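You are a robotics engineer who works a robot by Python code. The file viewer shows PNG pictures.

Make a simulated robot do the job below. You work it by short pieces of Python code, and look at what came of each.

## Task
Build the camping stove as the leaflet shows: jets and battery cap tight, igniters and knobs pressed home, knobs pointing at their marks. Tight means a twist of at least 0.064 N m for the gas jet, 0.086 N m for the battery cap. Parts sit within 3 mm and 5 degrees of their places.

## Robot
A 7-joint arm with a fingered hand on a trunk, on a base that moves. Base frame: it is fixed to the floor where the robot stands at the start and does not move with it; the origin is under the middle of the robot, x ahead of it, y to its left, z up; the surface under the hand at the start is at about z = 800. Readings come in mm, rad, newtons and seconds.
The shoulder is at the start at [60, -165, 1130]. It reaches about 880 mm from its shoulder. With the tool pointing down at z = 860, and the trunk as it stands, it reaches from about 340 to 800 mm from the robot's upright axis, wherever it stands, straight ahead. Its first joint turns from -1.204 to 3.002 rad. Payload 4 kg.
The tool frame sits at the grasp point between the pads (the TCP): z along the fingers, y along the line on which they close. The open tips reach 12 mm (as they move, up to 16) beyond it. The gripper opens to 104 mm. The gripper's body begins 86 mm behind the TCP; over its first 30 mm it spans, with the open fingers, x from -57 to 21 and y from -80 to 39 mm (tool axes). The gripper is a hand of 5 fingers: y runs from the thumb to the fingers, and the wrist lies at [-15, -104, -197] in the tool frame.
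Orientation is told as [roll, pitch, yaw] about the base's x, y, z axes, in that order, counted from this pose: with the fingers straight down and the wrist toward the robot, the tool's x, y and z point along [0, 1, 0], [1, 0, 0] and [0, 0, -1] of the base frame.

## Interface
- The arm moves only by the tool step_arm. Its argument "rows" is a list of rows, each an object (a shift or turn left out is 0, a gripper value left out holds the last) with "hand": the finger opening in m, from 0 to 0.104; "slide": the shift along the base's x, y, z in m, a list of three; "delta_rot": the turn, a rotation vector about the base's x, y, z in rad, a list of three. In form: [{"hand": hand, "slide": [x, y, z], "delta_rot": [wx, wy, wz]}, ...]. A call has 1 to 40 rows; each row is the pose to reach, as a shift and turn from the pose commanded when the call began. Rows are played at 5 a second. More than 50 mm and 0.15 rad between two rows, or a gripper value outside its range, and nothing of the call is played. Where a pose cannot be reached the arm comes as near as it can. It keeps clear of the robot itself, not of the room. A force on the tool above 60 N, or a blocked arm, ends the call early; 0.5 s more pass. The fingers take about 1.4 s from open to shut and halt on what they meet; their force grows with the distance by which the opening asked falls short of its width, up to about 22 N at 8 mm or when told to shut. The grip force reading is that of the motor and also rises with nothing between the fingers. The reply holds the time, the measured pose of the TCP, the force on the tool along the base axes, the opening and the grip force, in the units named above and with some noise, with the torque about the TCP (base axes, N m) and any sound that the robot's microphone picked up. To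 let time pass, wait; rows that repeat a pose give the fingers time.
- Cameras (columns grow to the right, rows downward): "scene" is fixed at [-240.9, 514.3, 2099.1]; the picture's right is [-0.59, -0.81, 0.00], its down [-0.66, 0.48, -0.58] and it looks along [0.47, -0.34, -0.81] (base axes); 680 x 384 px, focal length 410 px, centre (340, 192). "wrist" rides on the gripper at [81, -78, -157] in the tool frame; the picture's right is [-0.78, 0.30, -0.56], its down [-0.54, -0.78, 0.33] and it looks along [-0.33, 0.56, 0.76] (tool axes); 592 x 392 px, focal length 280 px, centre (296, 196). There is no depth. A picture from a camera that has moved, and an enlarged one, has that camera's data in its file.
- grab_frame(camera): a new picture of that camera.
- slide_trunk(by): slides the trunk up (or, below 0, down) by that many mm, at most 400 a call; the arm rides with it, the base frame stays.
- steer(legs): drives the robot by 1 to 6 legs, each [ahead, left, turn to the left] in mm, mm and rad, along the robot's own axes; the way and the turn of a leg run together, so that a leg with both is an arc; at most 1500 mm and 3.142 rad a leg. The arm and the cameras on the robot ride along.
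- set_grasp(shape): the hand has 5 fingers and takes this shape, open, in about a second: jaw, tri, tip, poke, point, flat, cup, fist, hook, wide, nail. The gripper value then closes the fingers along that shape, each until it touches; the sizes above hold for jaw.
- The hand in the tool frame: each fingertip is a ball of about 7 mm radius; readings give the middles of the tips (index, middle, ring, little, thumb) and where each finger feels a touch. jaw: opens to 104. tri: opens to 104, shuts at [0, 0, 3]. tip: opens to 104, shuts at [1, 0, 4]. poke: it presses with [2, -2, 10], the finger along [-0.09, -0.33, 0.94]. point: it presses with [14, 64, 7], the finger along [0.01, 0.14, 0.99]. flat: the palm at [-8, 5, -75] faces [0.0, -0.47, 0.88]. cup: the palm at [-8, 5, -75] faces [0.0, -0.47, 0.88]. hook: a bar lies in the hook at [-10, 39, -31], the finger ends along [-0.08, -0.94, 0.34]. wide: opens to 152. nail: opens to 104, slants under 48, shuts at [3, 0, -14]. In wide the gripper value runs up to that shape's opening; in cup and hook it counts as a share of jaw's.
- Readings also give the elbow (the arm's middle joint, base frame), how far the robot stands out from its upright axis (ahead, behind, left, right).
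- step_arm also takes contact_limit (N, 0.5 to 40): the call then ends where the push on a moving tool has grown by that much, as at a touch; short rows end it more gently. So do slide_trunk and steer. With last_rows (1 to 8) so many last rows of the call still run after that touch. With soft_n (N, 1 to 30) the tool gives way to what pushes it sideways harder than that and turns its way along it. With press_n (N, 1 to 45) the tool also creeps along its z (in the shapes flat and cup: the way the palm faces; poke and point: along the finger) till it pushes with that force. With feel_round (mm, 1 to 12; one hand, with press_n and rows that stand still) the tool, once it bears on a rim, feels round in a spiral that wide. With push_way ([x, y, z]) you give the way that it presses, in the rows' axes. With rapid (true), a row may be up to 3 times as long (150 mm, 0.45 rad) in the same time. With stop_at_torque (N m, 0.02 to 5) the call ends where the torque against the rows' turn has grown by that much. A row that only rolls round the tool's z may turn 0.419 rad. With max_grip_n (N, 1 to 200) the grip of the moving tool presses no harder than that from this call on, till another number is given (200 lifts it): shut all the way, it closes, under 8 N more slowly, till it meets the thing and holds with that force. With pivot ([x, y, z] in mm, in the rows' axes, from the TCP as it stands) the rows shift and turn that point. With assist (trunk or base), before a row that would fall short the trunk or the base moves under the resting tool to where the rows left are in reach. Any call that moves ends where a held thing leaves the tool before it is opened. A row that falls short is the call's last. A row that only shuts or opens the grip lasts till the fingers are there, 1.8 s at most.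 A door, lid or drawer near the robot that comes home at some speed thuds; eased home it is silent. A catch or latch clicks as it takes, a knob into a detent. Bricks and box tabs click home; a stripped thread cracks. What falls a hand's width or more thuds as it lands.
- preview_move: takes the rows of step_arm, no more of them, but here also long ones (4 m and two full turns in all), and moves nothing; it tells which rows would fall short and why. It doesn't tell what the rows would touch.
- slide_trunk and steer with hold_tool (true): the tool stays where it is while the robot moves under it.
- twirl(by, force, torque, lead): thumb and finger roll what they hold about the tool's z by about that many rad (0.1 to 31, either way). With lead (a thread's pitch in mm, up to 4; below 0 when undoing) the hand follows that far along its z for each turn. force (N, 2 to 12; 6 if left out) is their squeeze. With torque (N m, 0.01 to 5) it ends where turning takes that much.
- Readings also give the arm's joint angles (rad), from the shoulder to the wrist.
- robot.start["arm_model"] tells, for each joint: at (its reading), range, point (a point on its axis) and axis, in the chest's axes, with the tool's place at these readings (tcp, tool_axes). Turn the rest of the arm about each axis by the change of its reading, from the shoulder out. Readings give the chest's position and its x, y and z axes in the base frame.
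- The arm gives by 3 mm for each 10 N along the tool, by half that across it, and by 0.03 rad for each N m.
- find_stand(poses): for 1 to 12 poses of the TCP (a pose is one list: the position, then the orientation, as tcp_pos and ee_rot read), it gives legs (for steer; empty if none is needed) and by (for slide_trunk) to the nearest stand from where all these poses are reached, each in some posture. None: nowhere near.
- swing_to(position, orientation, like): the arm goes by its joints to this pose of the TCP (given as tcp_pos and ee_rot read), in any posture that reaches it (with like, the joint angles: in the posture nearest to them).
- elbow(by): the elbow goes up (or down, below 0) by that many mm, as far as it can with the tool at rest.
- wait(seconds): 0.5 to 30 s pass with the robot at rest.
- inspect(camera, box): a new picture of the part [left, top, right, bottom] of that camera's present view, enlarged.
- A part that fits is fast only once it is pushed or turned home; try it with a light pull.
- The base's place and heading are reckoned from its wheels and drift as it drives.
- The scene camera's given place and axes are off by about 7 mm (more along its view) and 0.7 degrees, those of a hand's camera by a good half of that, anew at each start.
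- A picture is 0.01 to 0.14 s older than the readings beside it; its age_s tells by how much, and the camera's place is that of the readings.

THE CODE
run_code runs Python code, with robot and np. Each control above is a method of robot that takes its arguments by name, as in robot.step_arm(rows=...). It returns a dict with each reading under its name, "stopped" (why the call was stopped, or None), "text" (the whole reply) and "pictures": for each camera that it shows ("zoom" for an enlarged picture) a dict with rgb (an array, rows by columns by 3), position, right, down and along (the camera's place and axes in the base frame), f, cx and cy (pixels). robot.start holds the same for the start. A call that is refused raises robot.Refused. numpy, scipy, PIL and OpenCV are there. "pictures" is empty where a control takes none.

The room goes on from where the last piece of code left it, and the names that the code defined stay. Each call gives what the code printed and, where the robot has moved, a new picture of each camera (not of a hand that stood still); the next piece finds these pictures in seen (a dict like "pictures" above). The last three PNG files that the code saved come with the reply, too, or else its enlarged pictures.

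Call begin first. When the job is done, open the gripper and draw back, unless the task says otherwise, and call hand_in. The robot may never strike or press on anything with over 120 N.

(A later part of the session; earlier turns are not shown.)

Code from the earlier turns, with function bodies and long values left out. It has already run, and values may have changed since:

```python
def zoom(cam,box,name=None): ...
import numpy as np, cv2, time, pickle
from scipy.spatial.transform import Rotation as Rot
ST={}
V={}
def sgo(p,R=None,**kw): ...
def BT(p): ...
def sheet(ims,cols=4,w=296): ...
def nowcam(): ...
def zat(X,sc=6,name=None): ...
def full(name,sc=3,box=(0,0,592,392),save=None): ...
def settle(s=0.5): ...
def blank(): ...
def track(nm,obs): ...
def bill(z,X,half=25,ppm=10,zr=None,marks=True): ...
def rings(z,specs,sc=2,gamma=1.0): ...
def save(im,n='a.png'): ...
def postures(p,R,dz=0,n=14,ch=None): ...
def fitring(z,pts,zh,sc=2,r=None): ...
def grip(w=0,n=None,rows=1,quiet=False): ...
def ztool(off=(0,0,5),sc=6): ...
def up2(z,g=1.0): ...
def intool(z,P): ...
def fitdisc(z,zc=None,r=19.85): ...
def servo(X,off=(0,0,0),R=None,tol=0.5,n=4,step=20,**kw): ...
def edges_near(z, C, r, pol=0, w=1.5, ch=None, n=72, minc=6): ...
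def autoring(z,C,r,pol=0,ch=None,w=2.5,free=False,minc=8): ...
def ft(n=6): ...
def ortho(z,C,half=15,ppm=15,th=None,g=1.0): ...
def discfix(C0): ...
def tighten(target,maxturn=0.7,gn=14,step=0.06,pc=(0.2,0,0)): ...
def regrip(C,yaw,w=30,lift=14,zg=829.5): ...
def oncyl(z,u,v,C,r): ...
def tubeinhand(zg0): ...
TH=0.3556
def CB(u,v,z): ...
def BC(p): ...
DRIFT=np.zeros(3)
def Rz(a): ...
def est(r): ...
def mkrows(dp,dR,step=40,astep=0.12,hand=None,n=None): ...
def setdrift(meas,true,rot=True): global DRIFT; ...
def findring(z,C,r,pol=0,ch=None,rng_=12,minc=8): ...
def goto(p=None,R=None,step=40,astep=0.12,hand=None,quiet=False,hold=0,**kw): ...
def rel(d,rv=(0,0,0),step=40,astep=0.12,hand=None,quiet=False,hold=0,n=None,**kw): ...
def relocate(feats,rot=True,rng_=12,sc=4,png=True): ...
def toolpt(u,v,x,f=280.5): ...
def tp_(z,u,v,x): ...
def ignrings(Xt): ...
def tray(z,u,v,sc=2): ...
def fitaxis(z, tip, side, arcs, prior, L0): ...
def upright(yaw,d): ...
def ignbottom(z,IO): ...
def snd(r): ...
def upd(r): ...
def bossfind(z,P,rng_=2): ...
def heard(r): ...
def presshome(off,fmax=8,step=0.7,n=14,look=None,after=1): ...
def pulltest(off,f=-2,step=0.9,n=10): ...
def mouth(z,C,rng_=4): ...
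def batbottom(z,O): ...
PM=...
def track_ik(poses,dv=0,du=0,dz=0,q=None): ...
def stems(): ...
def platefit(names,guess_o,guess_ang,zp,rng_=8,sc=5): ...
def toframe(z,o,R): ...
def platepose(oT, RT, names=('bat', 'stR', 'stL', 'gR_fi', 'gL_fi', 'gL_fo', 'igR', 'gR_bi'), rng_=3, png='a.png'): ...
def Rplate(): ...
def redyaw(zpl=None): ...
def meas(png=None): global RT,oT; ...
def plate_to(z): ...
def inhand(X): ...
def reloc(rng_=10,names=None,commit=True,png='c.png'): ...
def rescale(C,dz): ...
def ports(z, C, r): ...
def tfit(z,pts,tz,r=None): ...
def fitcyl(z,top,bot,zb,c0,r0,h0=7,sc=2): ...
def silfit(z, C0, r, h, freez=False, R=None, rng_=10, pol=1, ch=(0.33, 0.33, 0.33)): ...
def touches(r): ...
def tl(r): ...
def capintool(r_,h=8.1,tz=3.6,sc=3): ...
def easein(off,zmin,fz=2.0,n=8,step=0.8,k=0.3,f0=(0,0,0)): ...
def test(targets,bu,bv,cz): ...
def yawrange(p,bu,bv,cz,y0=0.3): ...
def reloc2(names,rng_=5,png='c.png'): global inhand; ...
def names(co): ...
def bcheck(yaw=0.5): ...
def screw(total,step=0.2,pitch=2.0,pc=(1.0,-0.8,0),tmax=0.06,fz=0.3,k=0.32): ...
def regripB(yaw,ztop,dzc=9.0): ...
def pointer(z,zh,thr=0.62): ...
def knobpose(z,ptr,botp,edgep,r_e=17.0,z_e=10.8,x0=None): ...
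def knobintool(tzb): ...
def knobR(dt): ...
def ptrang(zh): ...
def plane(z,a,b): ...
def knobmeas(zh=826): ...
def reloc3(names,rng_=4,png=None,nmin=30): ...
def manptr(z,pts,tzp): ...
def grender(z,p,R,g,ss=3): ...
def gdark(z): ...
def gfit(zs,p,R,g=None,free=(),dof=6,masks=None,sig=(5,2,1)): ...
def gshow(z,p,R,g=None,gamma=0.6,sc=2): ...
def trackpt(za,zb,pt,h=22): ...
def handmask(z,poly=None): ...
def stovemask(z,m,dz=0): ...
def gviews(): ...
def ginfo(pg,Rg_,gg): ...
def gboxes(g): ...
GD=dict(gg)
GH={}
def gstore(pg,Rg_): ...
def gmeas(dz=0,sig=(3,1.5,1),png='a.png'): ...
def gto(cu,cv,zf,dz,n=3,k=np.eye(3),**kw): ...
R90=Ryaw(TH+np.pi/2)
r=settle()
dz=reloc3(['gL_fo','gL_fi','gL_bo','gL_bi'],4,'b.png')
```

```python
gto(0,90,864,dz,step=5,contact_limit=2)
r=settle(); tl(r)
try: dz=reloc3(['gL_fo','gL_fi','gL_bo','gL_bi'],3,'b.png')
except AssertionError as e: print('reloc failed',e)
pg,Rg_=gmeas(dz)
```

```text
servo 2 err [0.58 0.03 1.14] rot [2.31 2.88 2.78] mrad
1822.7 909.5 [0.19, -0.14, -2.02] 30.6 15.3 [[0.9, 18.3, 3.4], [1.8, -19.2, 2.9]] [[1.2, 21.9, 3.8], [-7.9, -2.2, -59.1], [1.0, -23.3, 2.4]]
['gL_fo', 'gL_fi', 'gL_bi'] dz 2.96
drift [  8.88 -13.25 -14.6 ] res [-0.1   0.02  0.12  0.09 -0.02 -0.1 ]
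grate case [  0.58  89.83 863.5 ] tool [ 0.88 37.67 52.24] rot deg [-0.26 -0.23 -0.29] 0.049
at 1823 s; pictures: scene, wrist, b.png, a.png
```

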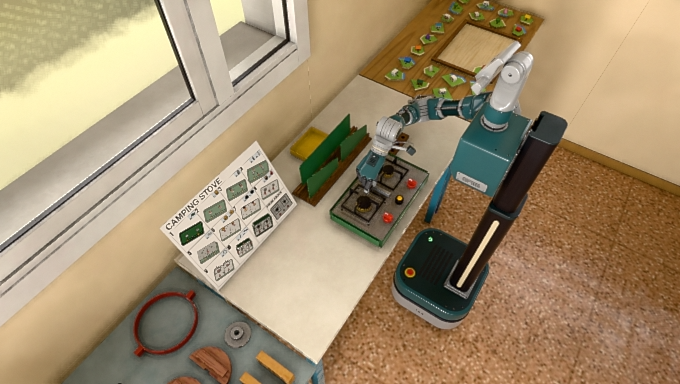

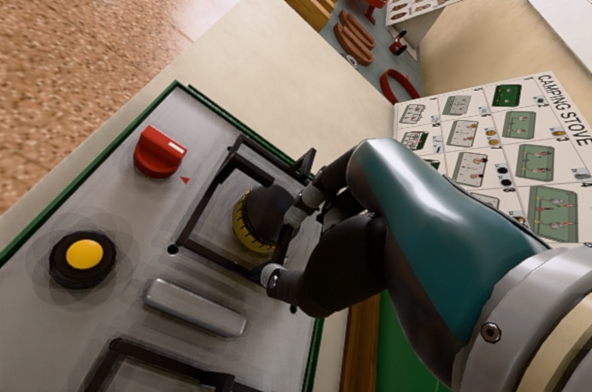

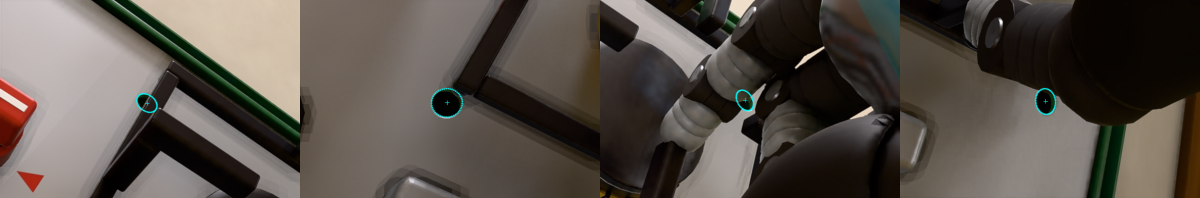

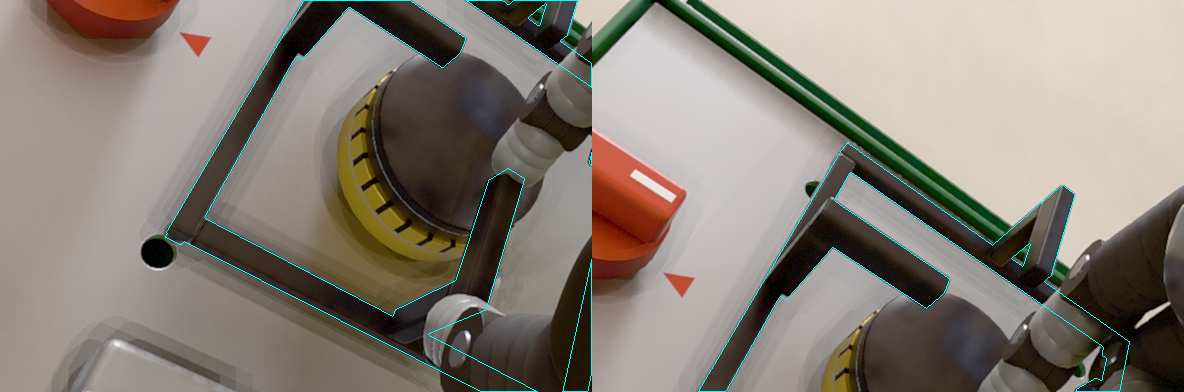

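```python
gto(0,90,853,dz,step=3,contact_limit=1.8)
r=settle(); tl(r); print(BC(ST['p']+ST['R']@GH['o'])+[0,0,dz])
r=rel((0,0,-11),step=1.2,contact_limit=1.8); r=settle(); tl(r); print(BC(ST['p']+ST['R']@GH['o'])+[0,0,dz])
pg,Rg_=gmeas(dz)
```

```text
servo 2 err [-0.68 -0.65 -0.04] rot [-1.3  -1.66 -3.17] mrad
1827.1 898.7 [-0.02, 0.06, -2.47] 28.7 14.9 [[0.0, 16.1, 2.7], [0.5, -19.2, 3.6]] [[-0.1, 21.2, 3.7], [-7.9, -2.2, -59.1], [-0.3, -24.4, 3.0]]
[  0.86  90.37 853.04]
 t 1829.7 p [395.  -88.1 891.6] e [ 0.01 -0.09  1.93] raw [387.9, -74.9, 895.3] F [0.3, -0.7, -2.1] T [-0.09, -0.03, 0.03] w 28.8 g 14.9 stop: stopped in row 10: the force on the tool changed by as much as was asked; the commanded pose now lies on the row's line, as far along as the tool got
    | touch: [[0.2, 17.4, 4.4], -, -, -, [0.2, -18.9, 4.2]]
    | stops so far: 1, the hardest at 63 N
    | stopped in row 10: the force on the tool changed by as much as was asked; the commanded pose now lies on the row's line, as far along as the tool got
1830.2 891.6 [0.19, 0.15, -1.86] 28.8 14.7 [[0.4, 17.9, 2.6], [0.4, -18.6, 4.0]] [[0.3, 21.9, 3.7], [-7.9, -2.2, -59.1], [-0.3, -24.4, 3.0]]
[ -0.37  89.94 845.91]
grate case [  0.52  89.69 845.83] tool [-0.   37.41 52.29] rot deg [0.14 0.27 0.36] 0.105
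at 1830 s; pictures: scene, wrist, a.png
```

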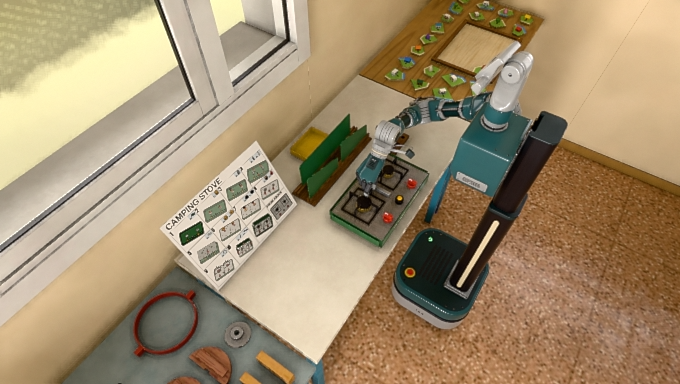

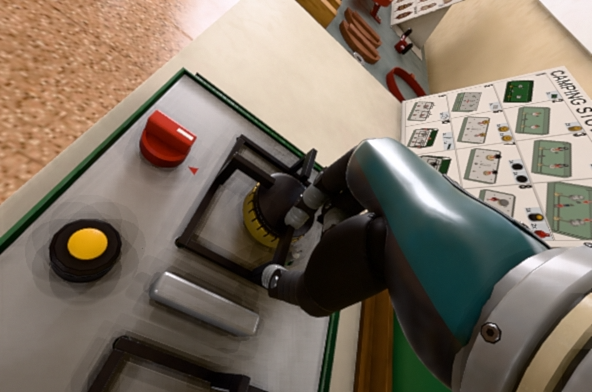

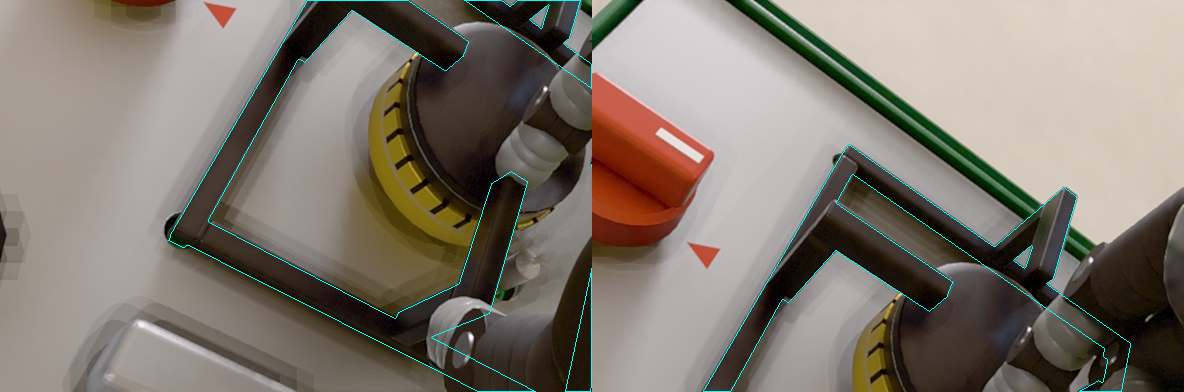

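```python
for i in range(7):
    f=np.array(ST['r']['mean force']); d=np.clip(f[:2]*0.3,-0.6,0.6)*(np.abs(f[:2])>0.45)
    r=rel((d[0],d[1],-0.8),quiet=True); r=settle(); tl(r); print('    ',BC(ST['p']+ST['R']@GH['o'])+[0,0,dz],r['torque'])
    if r['mean force'][2]>0.5: break
pg,Rg_=gmeas(dz)
```

```text
1831.1 891.1 [-0.19, -0.17, -0.45] 28.8 15.0 [[0.0, 17.7, 3.2], [0.1, -18.9, 4.3]] [[0.3, 21.9, 3.7], [-7.9, -2.2, -59.1], [-0.3, -24.4, 3.0]]
     [  1.69  89.9  845.32] [-0.18, -0.07, -0.01]
1831.9 891.9 [0.24, 0.97, -0.26] 28.8 15.1 [[0.6, 18.1, 3.3], [0.0, -18.7, 4.1]] [[0.3, 21.9, 3.7], [-7.9, -2.2, -59.1], [-0.3, -24.4, 3.0]]
     [  0.45  90.16 846.17] [-0.09, -0.05, -0.01]
1832.8 890.7 [-0.63, 0.03, 1.84] 28.9 14.6 [[-0.3, 17.9, 2.4], [-0.1, -19.5, 3.9]] [[0.3, 21.9, 3.7], [-7.9, -2.2, -59.1], [0.7, -23.4, 3.6]]
     [  0.89  90.05 844.99] [-0.14, -0.04, 0.04]
grate case [  0.77  89.76 845.6 ] tool [ 0.13 37.18 51.66] rot deg [-0.11  0.4   0.18] 0.105
at 1833 s; pictures: scene, wrist, a.png
```

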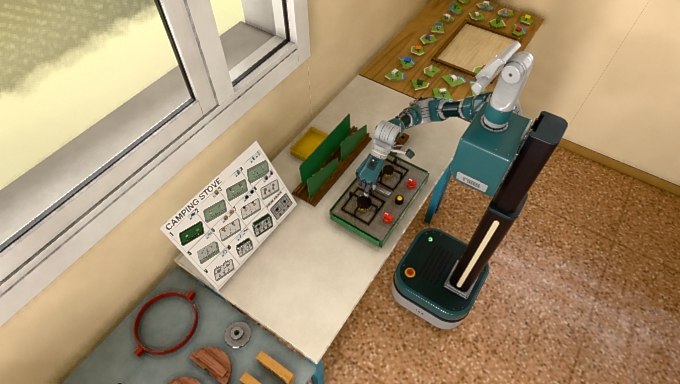

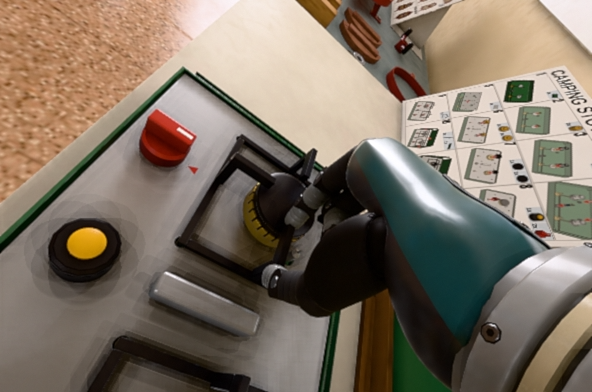

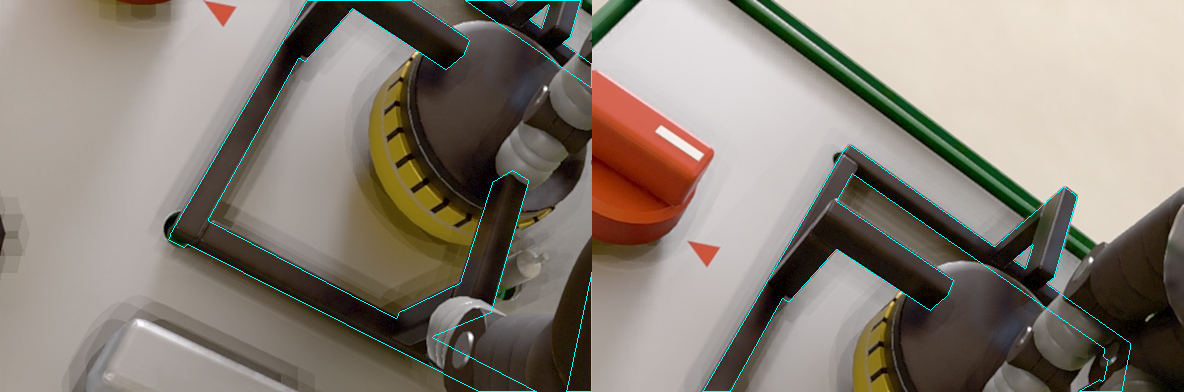

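```python
ims=[]
for nm in ('gL_fi','gL_fo','gR_fi'):
    u,v,r_=PM[nm]; print(nm,u,v,r_); X=CB(u,v,848-dz); z=zat(X,6)
    if z is None: continue
    ims.append(rings(z,[(X,r_)],1,0.5))
save(sheet(ims,2,592),'a.png')
```

```text
gL_fi -57 33 4.2
gL_fo -57 147 4.2
gR_fi -57 -33 4.2
at 1833 s; pictures: a.png
```

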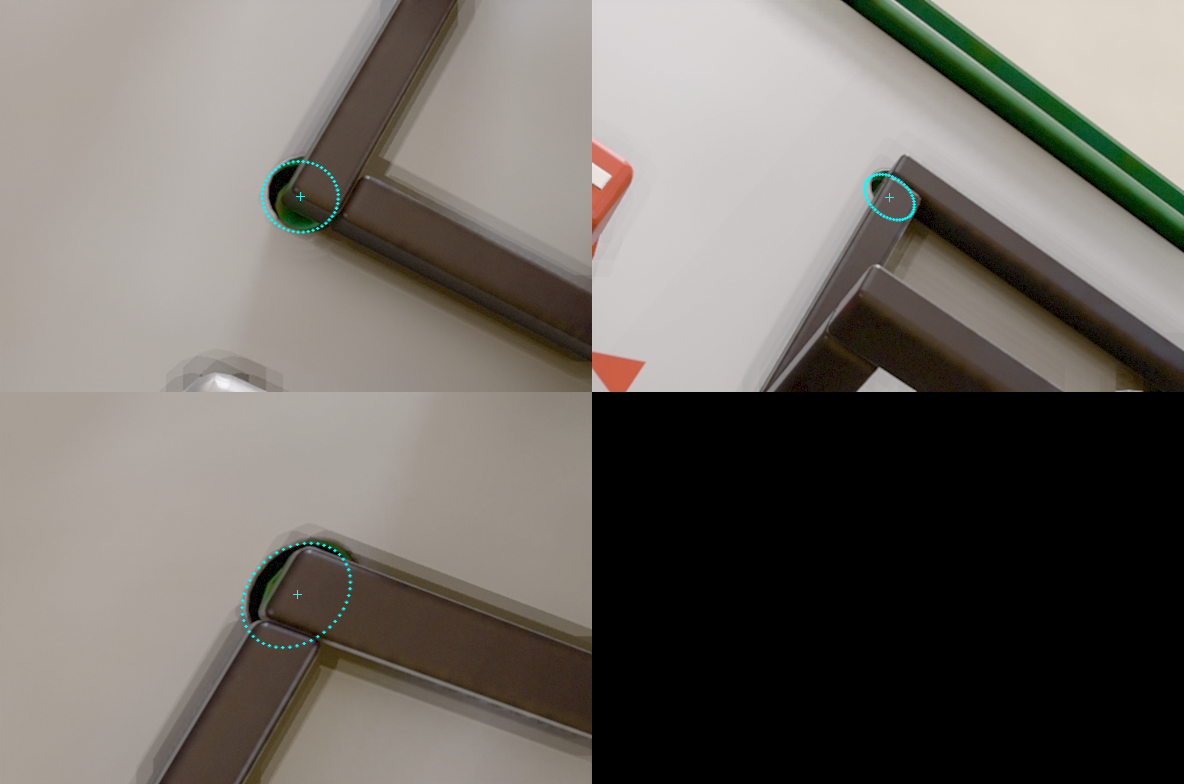

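```python
rel((0,0,0.6),quiet=True); r=settle(); tl(r)
r=grip(44,15); r=settle(); tl(r); print(r['torque'])
zs=gviews(); ms=[stovemask(z,handmask(z),dz) for z in zs]
pg,Rg_,gg,e_=gfit(zs,ST['p']+ST['R']@GH['o'],ST['R']@GH['R'],GD,masks=ms,sig=(3,1.5,1))
print('grate case',BC(pg)+[0,0,dz],'rot deg',np.degrees(Rot.from_matrix(Rz(-TH)@Rg_).as_rotvec()),round(e_,3))
ims=[]
for nm in ('gL_fi','gL_fo'):
    u,v,r_=PM[nm]; X=CB(u,v,848-dz); z=zat(X,6); ims.append(rings(z,[(X,r_)],1,0.5))
save(sheet(ims,2,592),'a.png')
```

```text
1833.5 890.5 [-0.46, -0.12, 2.45] 29.0 14.6 [[-0.2, 18.5, 2.9], [0.0, -18.7, 4.4]] [[0.3, 21.9, 3.7], [-7.9, -2.2, -59.1], [0.7, -23.4, 3.6]]
 t 1835.9 p [396.2 -87.5 890.6] e [ 0.01 -0.09  1.93] raw [388.3, -74.7, 892.8] F [-0.1, -0.1, -0.09] T [0.02, -0.01, -0.02] w 42.8 g 0.1 stop: None
    | stops so far: 1, the hardest at 63 N
    tips [-0.4, 28.6, 4.0] [-0.1, -29.8, 3.5]
1836.4 890.6 [-0.03, -0.19, -0.36] 42.8 0.0 [] [[-0.4, 28.6, 4.0], [-7.9, -3.7, -47.2], [-0.1, -29.8, 3.5]]
[0.01, 0.0, -0.01]
grate case [  1.8   89.36 844.91] rot deg [-0.25  0.31 -0.01] 0.104
at 1836 s; pictures: scene, wrist, a.png
```

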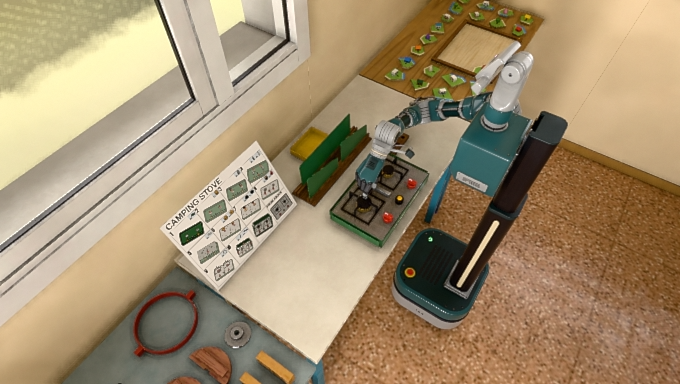

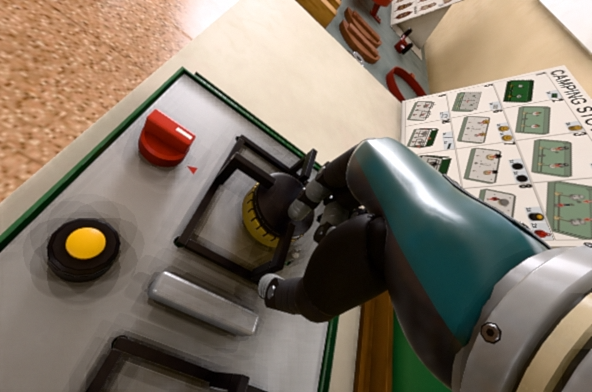

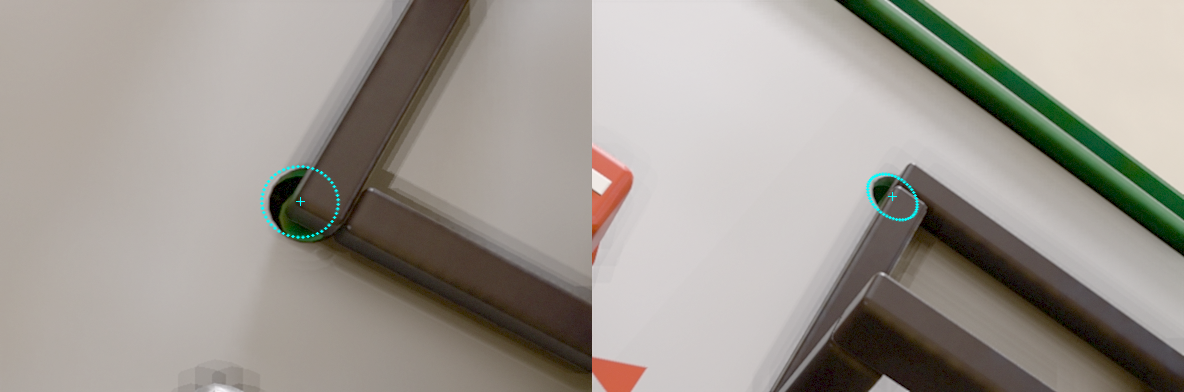

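```python
rel((0,0,20),step=4,quiet=True,contact_limit=2); 
goto(CB(0,30,985),R90,step=15,quiet=True); settle()
q=full('g2a',3,save='a.png'); print(BC(ST['p']))
```

```text
[  0.11  30.13 985.25]
at 1840 s; pictures: scene, wrist, a.png
```

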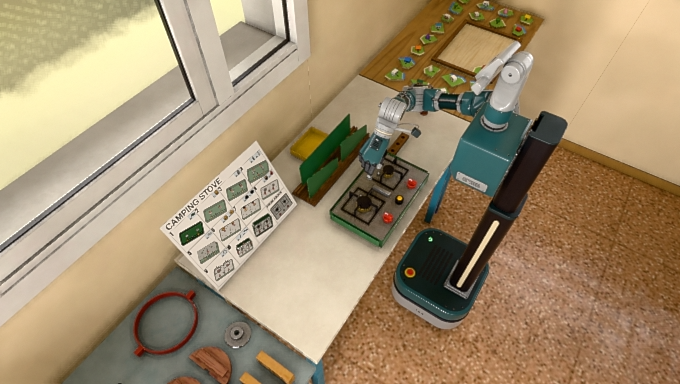

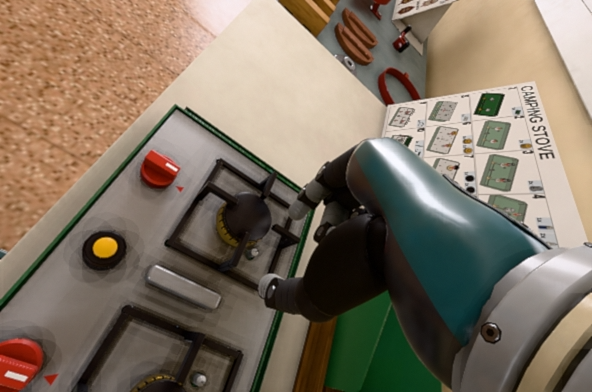

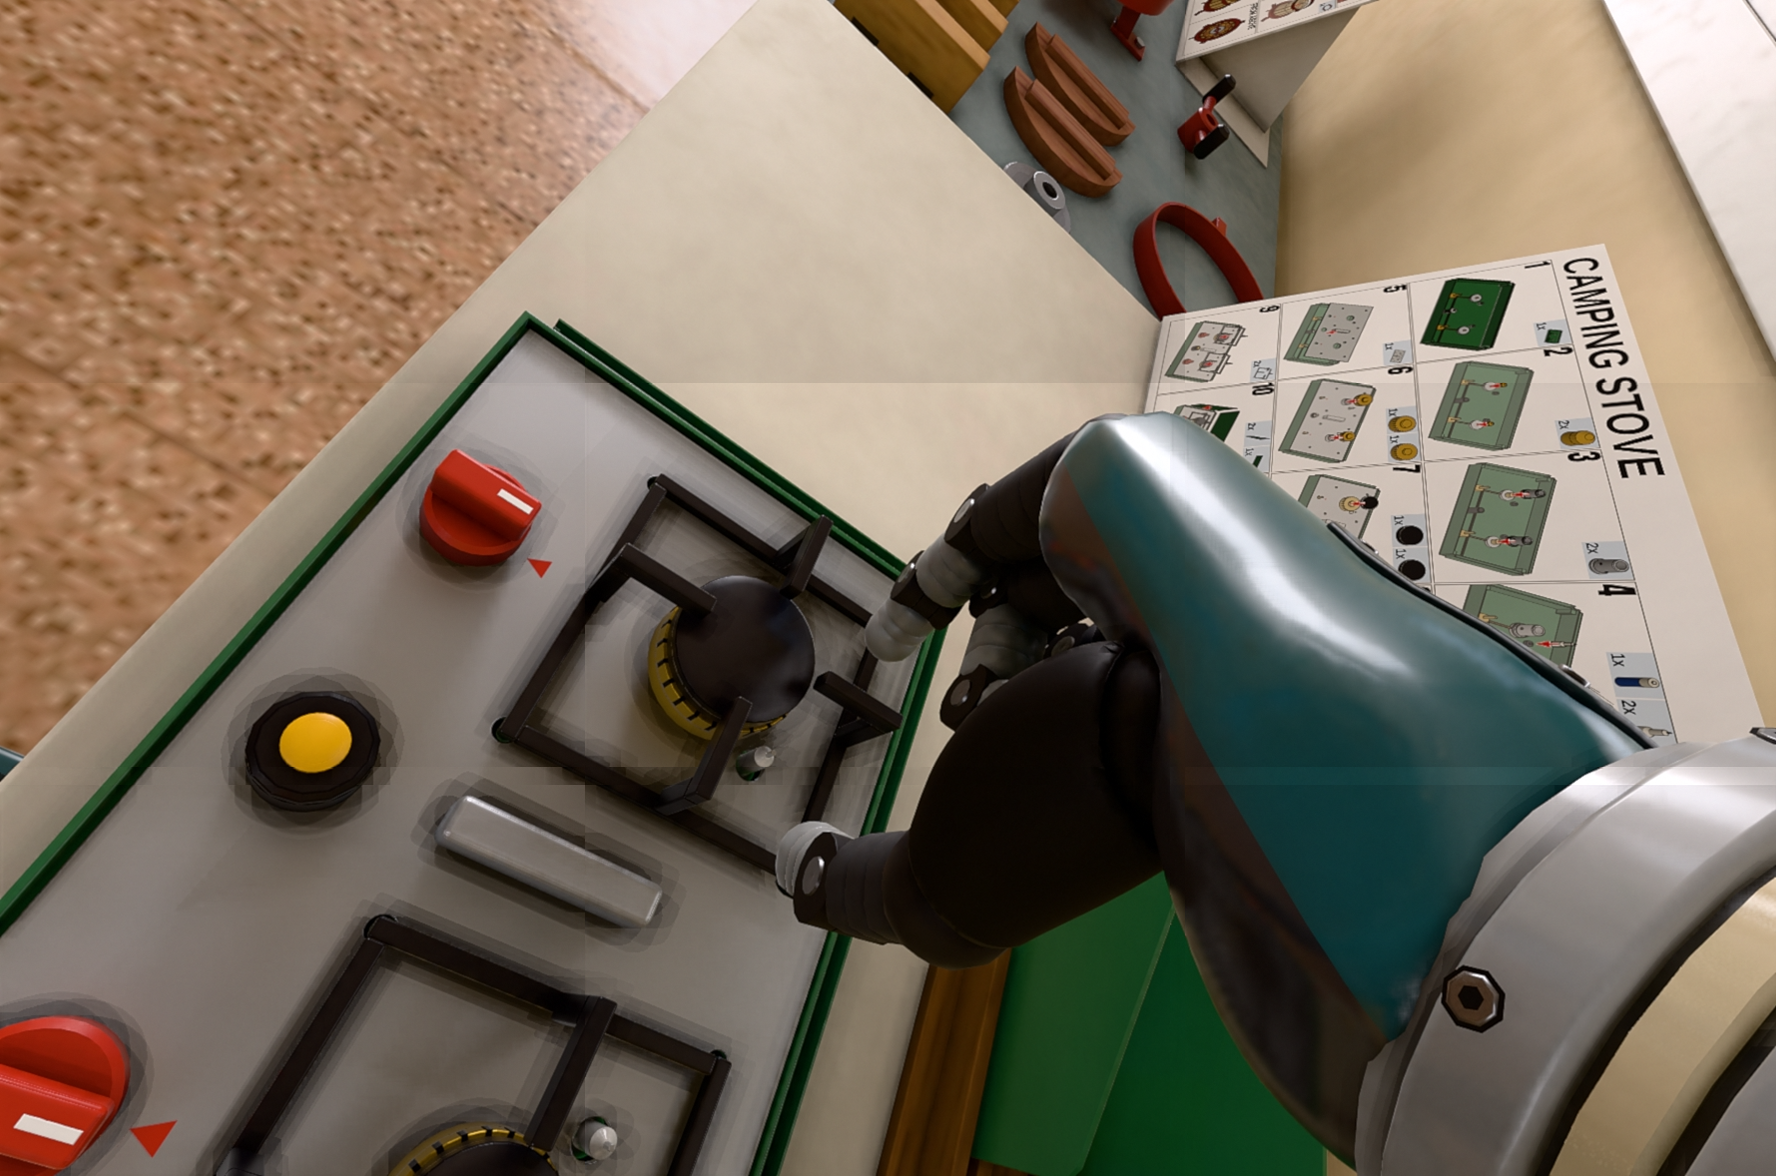

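```python
GV={'L':[],'R':[]}; GM={'L':[],'R':[]}
def gviewsat():
    for k,cv in (('L',90),('R',-90)):
        z=zat(CB(0,cv,860),2.5)
        if z is not None: GV[k].append(z); GM[k].append(stovemask(z,handmask(z),dz))
gviewsat()
for P in ((40,-70,985),(70,60,985)):
    goto(CB(*P),R90,step=25,quiet=True); settle(); gviewsat()
ims=[]
for k,cv in (('L',90),('R',-90)):
    for i in range(len(GV[k])):
        pg,Rg_,gg,e_=gfit(GV[k][i:i+1],CB(0,cv,843.5-dz),Rz(TH),GD,masks=GM[k][i:i+1],sig=(4,2,1),dof=4)
        print(k,i,BC(pg)+[0,0,dz],np.degrees(Rot.from_matrix(Rz(-TH)@Rg_).as_rotvec()),round(e_,3)); ims.append(gshow(GV[k][i],pg,Rg_,GD,sc=1))
save(sheet(ims,3,592),'a.png')
```

```text
L 0 [  1.09  89.43 845.1 ] [ 0.    0.   -0.01] 0.137
L 1 [  2.68  89.72 846.39] [ 0.    0.   -0.06] 0.113
L 2 [  0.1   89.6  844.79] [0.  0.  0.1] 0.157
R 0 [  1.24 -90.42 846.68] [ 0.    0.   -0.31] 0.156
at 1844 s; pictures: scene, wrist, a.png
```

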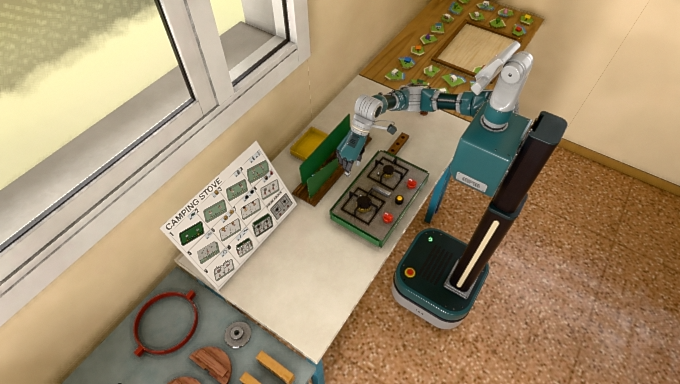

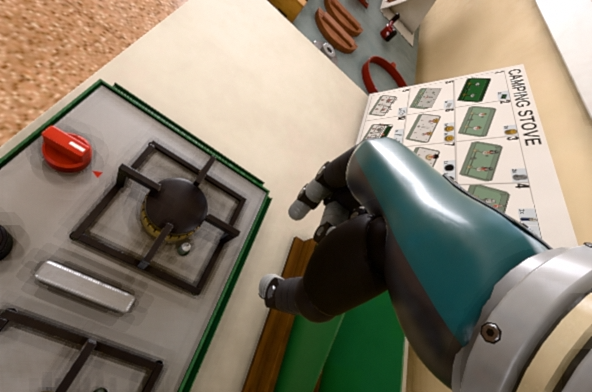

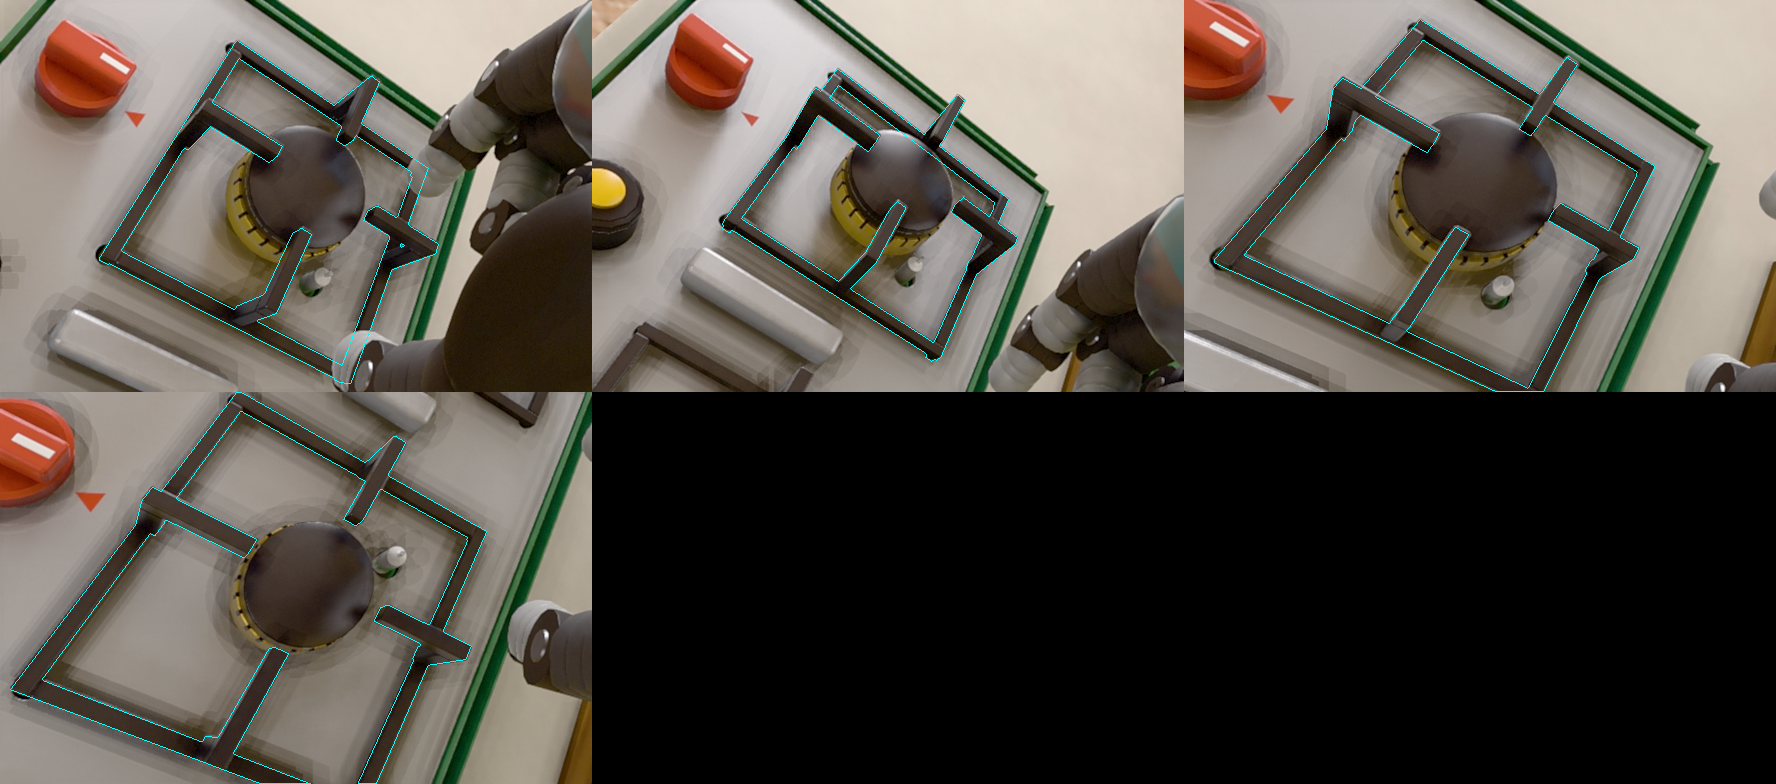

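```python
grip(0,15,quiet=True)
def touchz(X,R,z0,dmax=14):
    servo(np.r_[X[:2],z0],(0.4,-0.7,0),R,tol=0.6,n=2,step=15,contact_limit=3)
    r=rel((0,0,-dmax),step=1.5,contact_limit=1.5,quiet=True); r=settle()
    for i in range(6):
        if r['mean force'][2]>1.2: break
        rel((0,0,-0.6),quiet=True); r=settle()
    zt=ST['p'][2]-12.2+0.3*r['mean force'][2]*0.3; print('touch at',BC(ST['p']),'surface',round(zt,1),r['mean force']); return zt
goto(CB(1,48,930),R90,step=20,quiet=True)
za=touchz(CB(1,48,0),R90,907)
rel((0,0,40),step=15,quiet=True)
goto(CB(68,0,930),R90,step=20,quiet=True)
zb=touchz(CB(68,0,0),R90,866)
rel((0,0,110),step=15,quiet=True); print(za-zb)
```

```text
servo 1 err [-0.36  0.17  0.49] rot [ 4.6  -6.56  1.  ] mrad
 t 1850.9 p [395.3 -86.8 902.8] e [0.01 0.   1.93] raw [389.5, -73.8, 904.2] F [-0.3, -0.7, 0.2] T [0.0, -0.03, 0.04] w 0.1 g 15.4 stop: stopped in row 6: the force on the tool changed by as much as was asked; the commanded pose now lies on the row's line, as far along as the tool got
    | stops so far: 1, the hardest at 63 N
    | stopped in row 6: the force on the tool changed by as much as was asked; the commanded pose now lies on the row's line, as far along as the tool got
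touch at [  1.55  49.03 903.15] surface 891.2 [-0.34, -0.3, 2.77]
servo 1 err [-1.12 -0.1  -0.38] rot [-2.08  5.47  0.72] mrad
 t 1861.3 p [ 475.8 -108.4  859.6] e [-0.01 -0.    1.93] raw [470.2, -94.9, 860.6] F [-0.2, -0.3, 1.2] T [0.0, 0.03, -0.01] w 0.1 g 15.0 stop: stopped in row 7: the force on the tool changed by as much as was asked; the commanded pose now lies on the row's line, as far along as the tool got
    | stops so far: 1, the hardest at 63 N
    | stopped in row 7: the force on the tool changed by as much as was asked; the commanded pose now lies on the row's line, as far along as the tool got
touch at [ 70.02   0.33 859.22] surface 847.3 [0.56, -0.87, 2.75]
43.929870908212024
at 1865 s; pictures: scene, wrist
```

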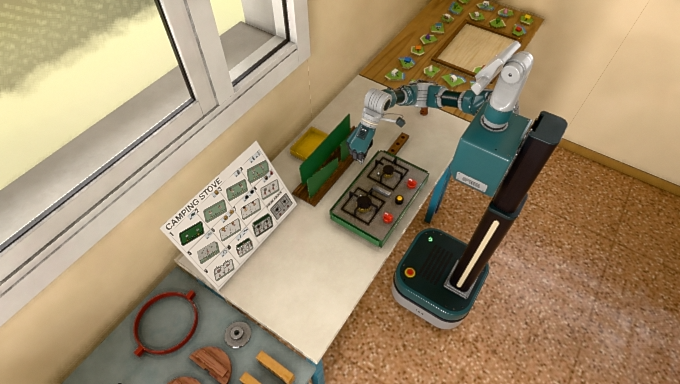

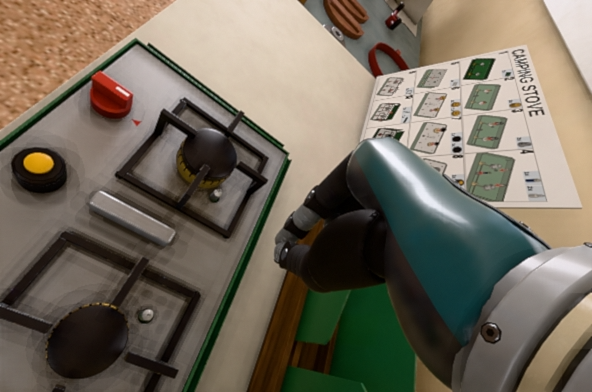

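```python
print(list(V.keys()))
z=zoom('wrist',[355,85,445,145]); save(z['rgb'],'a.png')
```

```text
['s0', 'leaf', 's1', 's2', 'r1', 'r2', 'r3', 't1', 'c1', 'c2', 'd1', 'd2', 'p1', 'p2', 'e1', 'e2', 'caps1', 'capS2', 'capL2', 'cap_a', 'sill1', 'back1', 'back2', 'bc_a', 'kb_a', 'bc_b', 'bc_h', 'bt', 'bc_h2', 'bcs', 'bcs2', 'kA1', 'kA2', 'kAh', 'kAt', 'stR', 'back3', 'stL', 'kBh', 'leaf9', 'gl1', 'gl2', 'gl3', 'gl3z', 'gl4z', 'gl5z', 'gl6z', 'gl7z', 'gl8z', 'gh1', 'gh1z', 'gr1', 'gr2', 'gr2b', 'gr2c', 'gr2d', 'g2a']
at 1865 s; pictures: a.png
```

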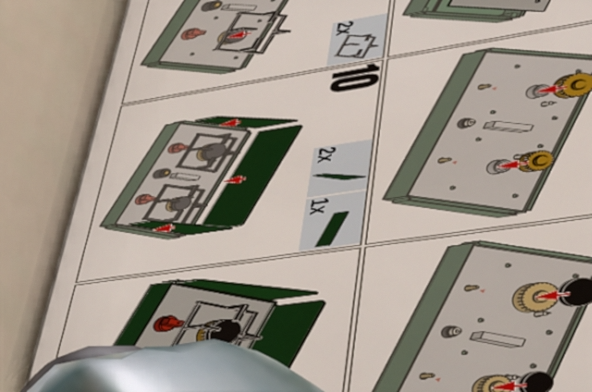

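```python
for k in ('leaf','leaf9'):
    print(k,V[k]['rgb'].shape)
save(V['leaf9']['rgb'],'a.png'); save(V['leaf']['rgb'],'b.png')
```

```text
leaf (1410, 1860, 3)
leaf9 (784, 1184, 3)
at 1865 s; pictures: a.png, b.png
```

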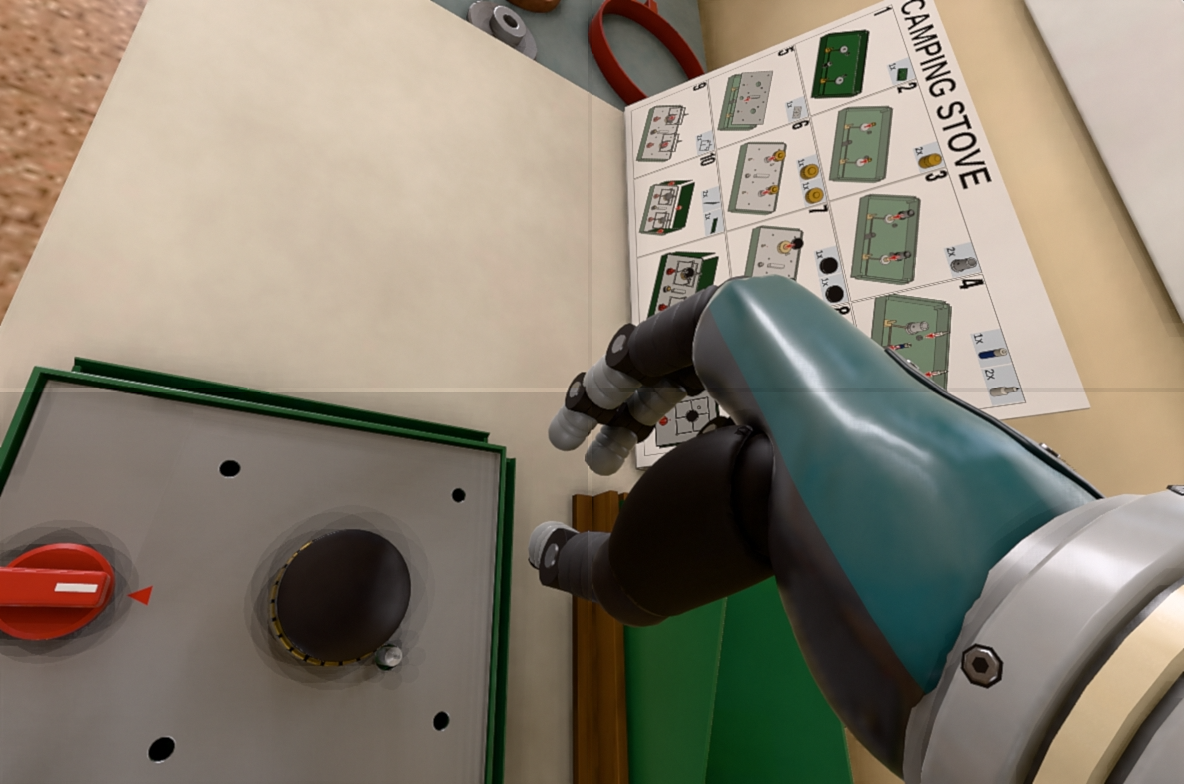

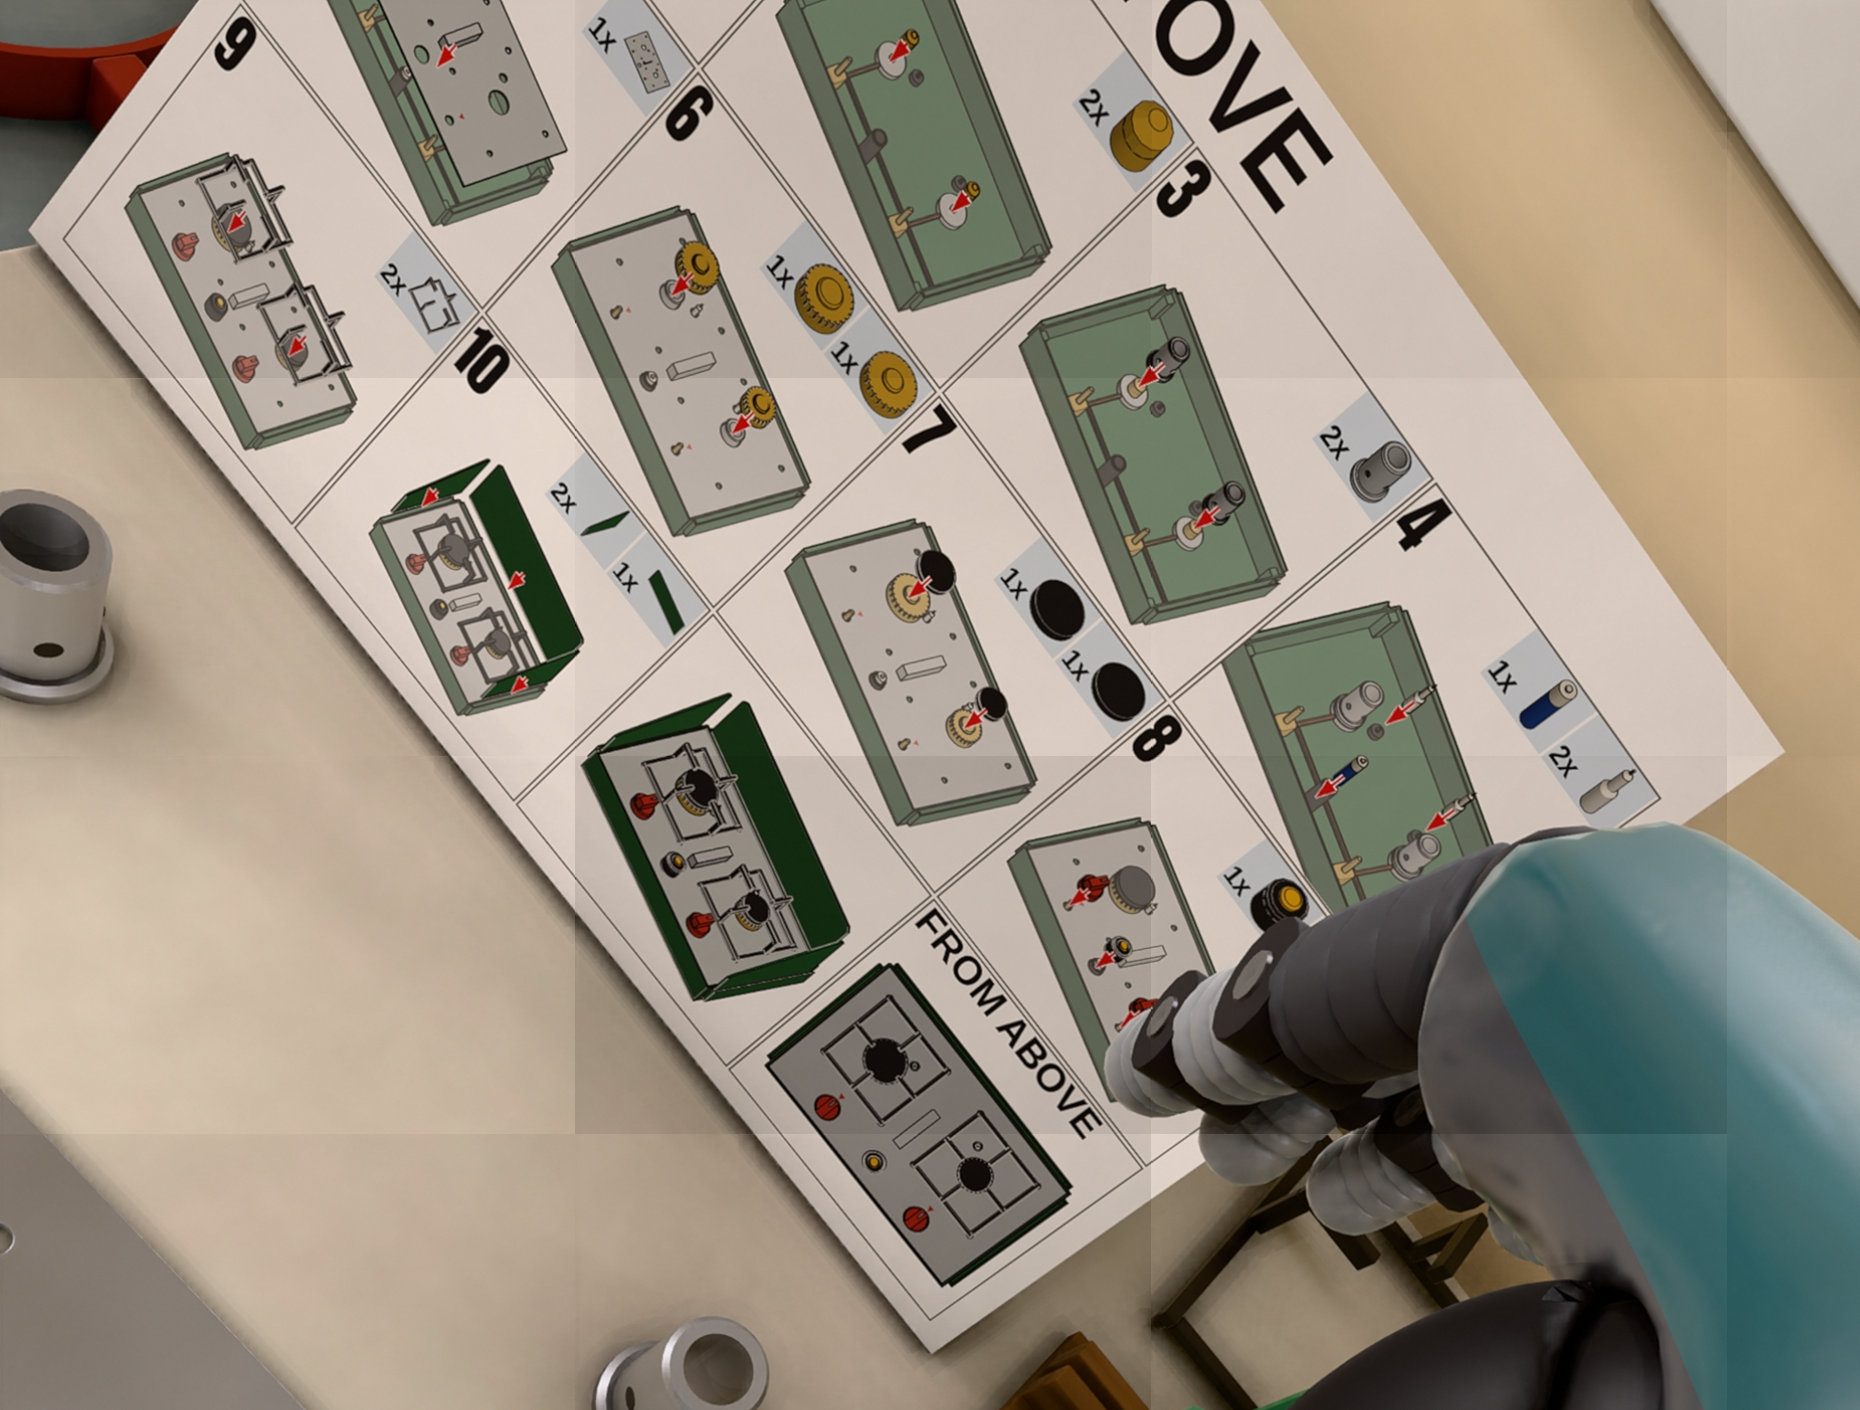

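```python
def camto(cu,cv,z,R,step=25):
    off=R@np.array([77,-80,-159.]); p=CB(cu,cv,0)-off; p[2]=z
    sgo(p,R,step=step,quiet=True); settle(); print('cam',BC(nowcam()['position']),'tcp',BC(ST['p']))
camto(90,40,975,R90)
q=full('sl_b1',3,save='a.png')
```

```text
cam [  89.43   42.38 1131.23] tcp [166.08 120.58 971.  ]
at 1868 s; pictures: scene, wrist, a.png
```

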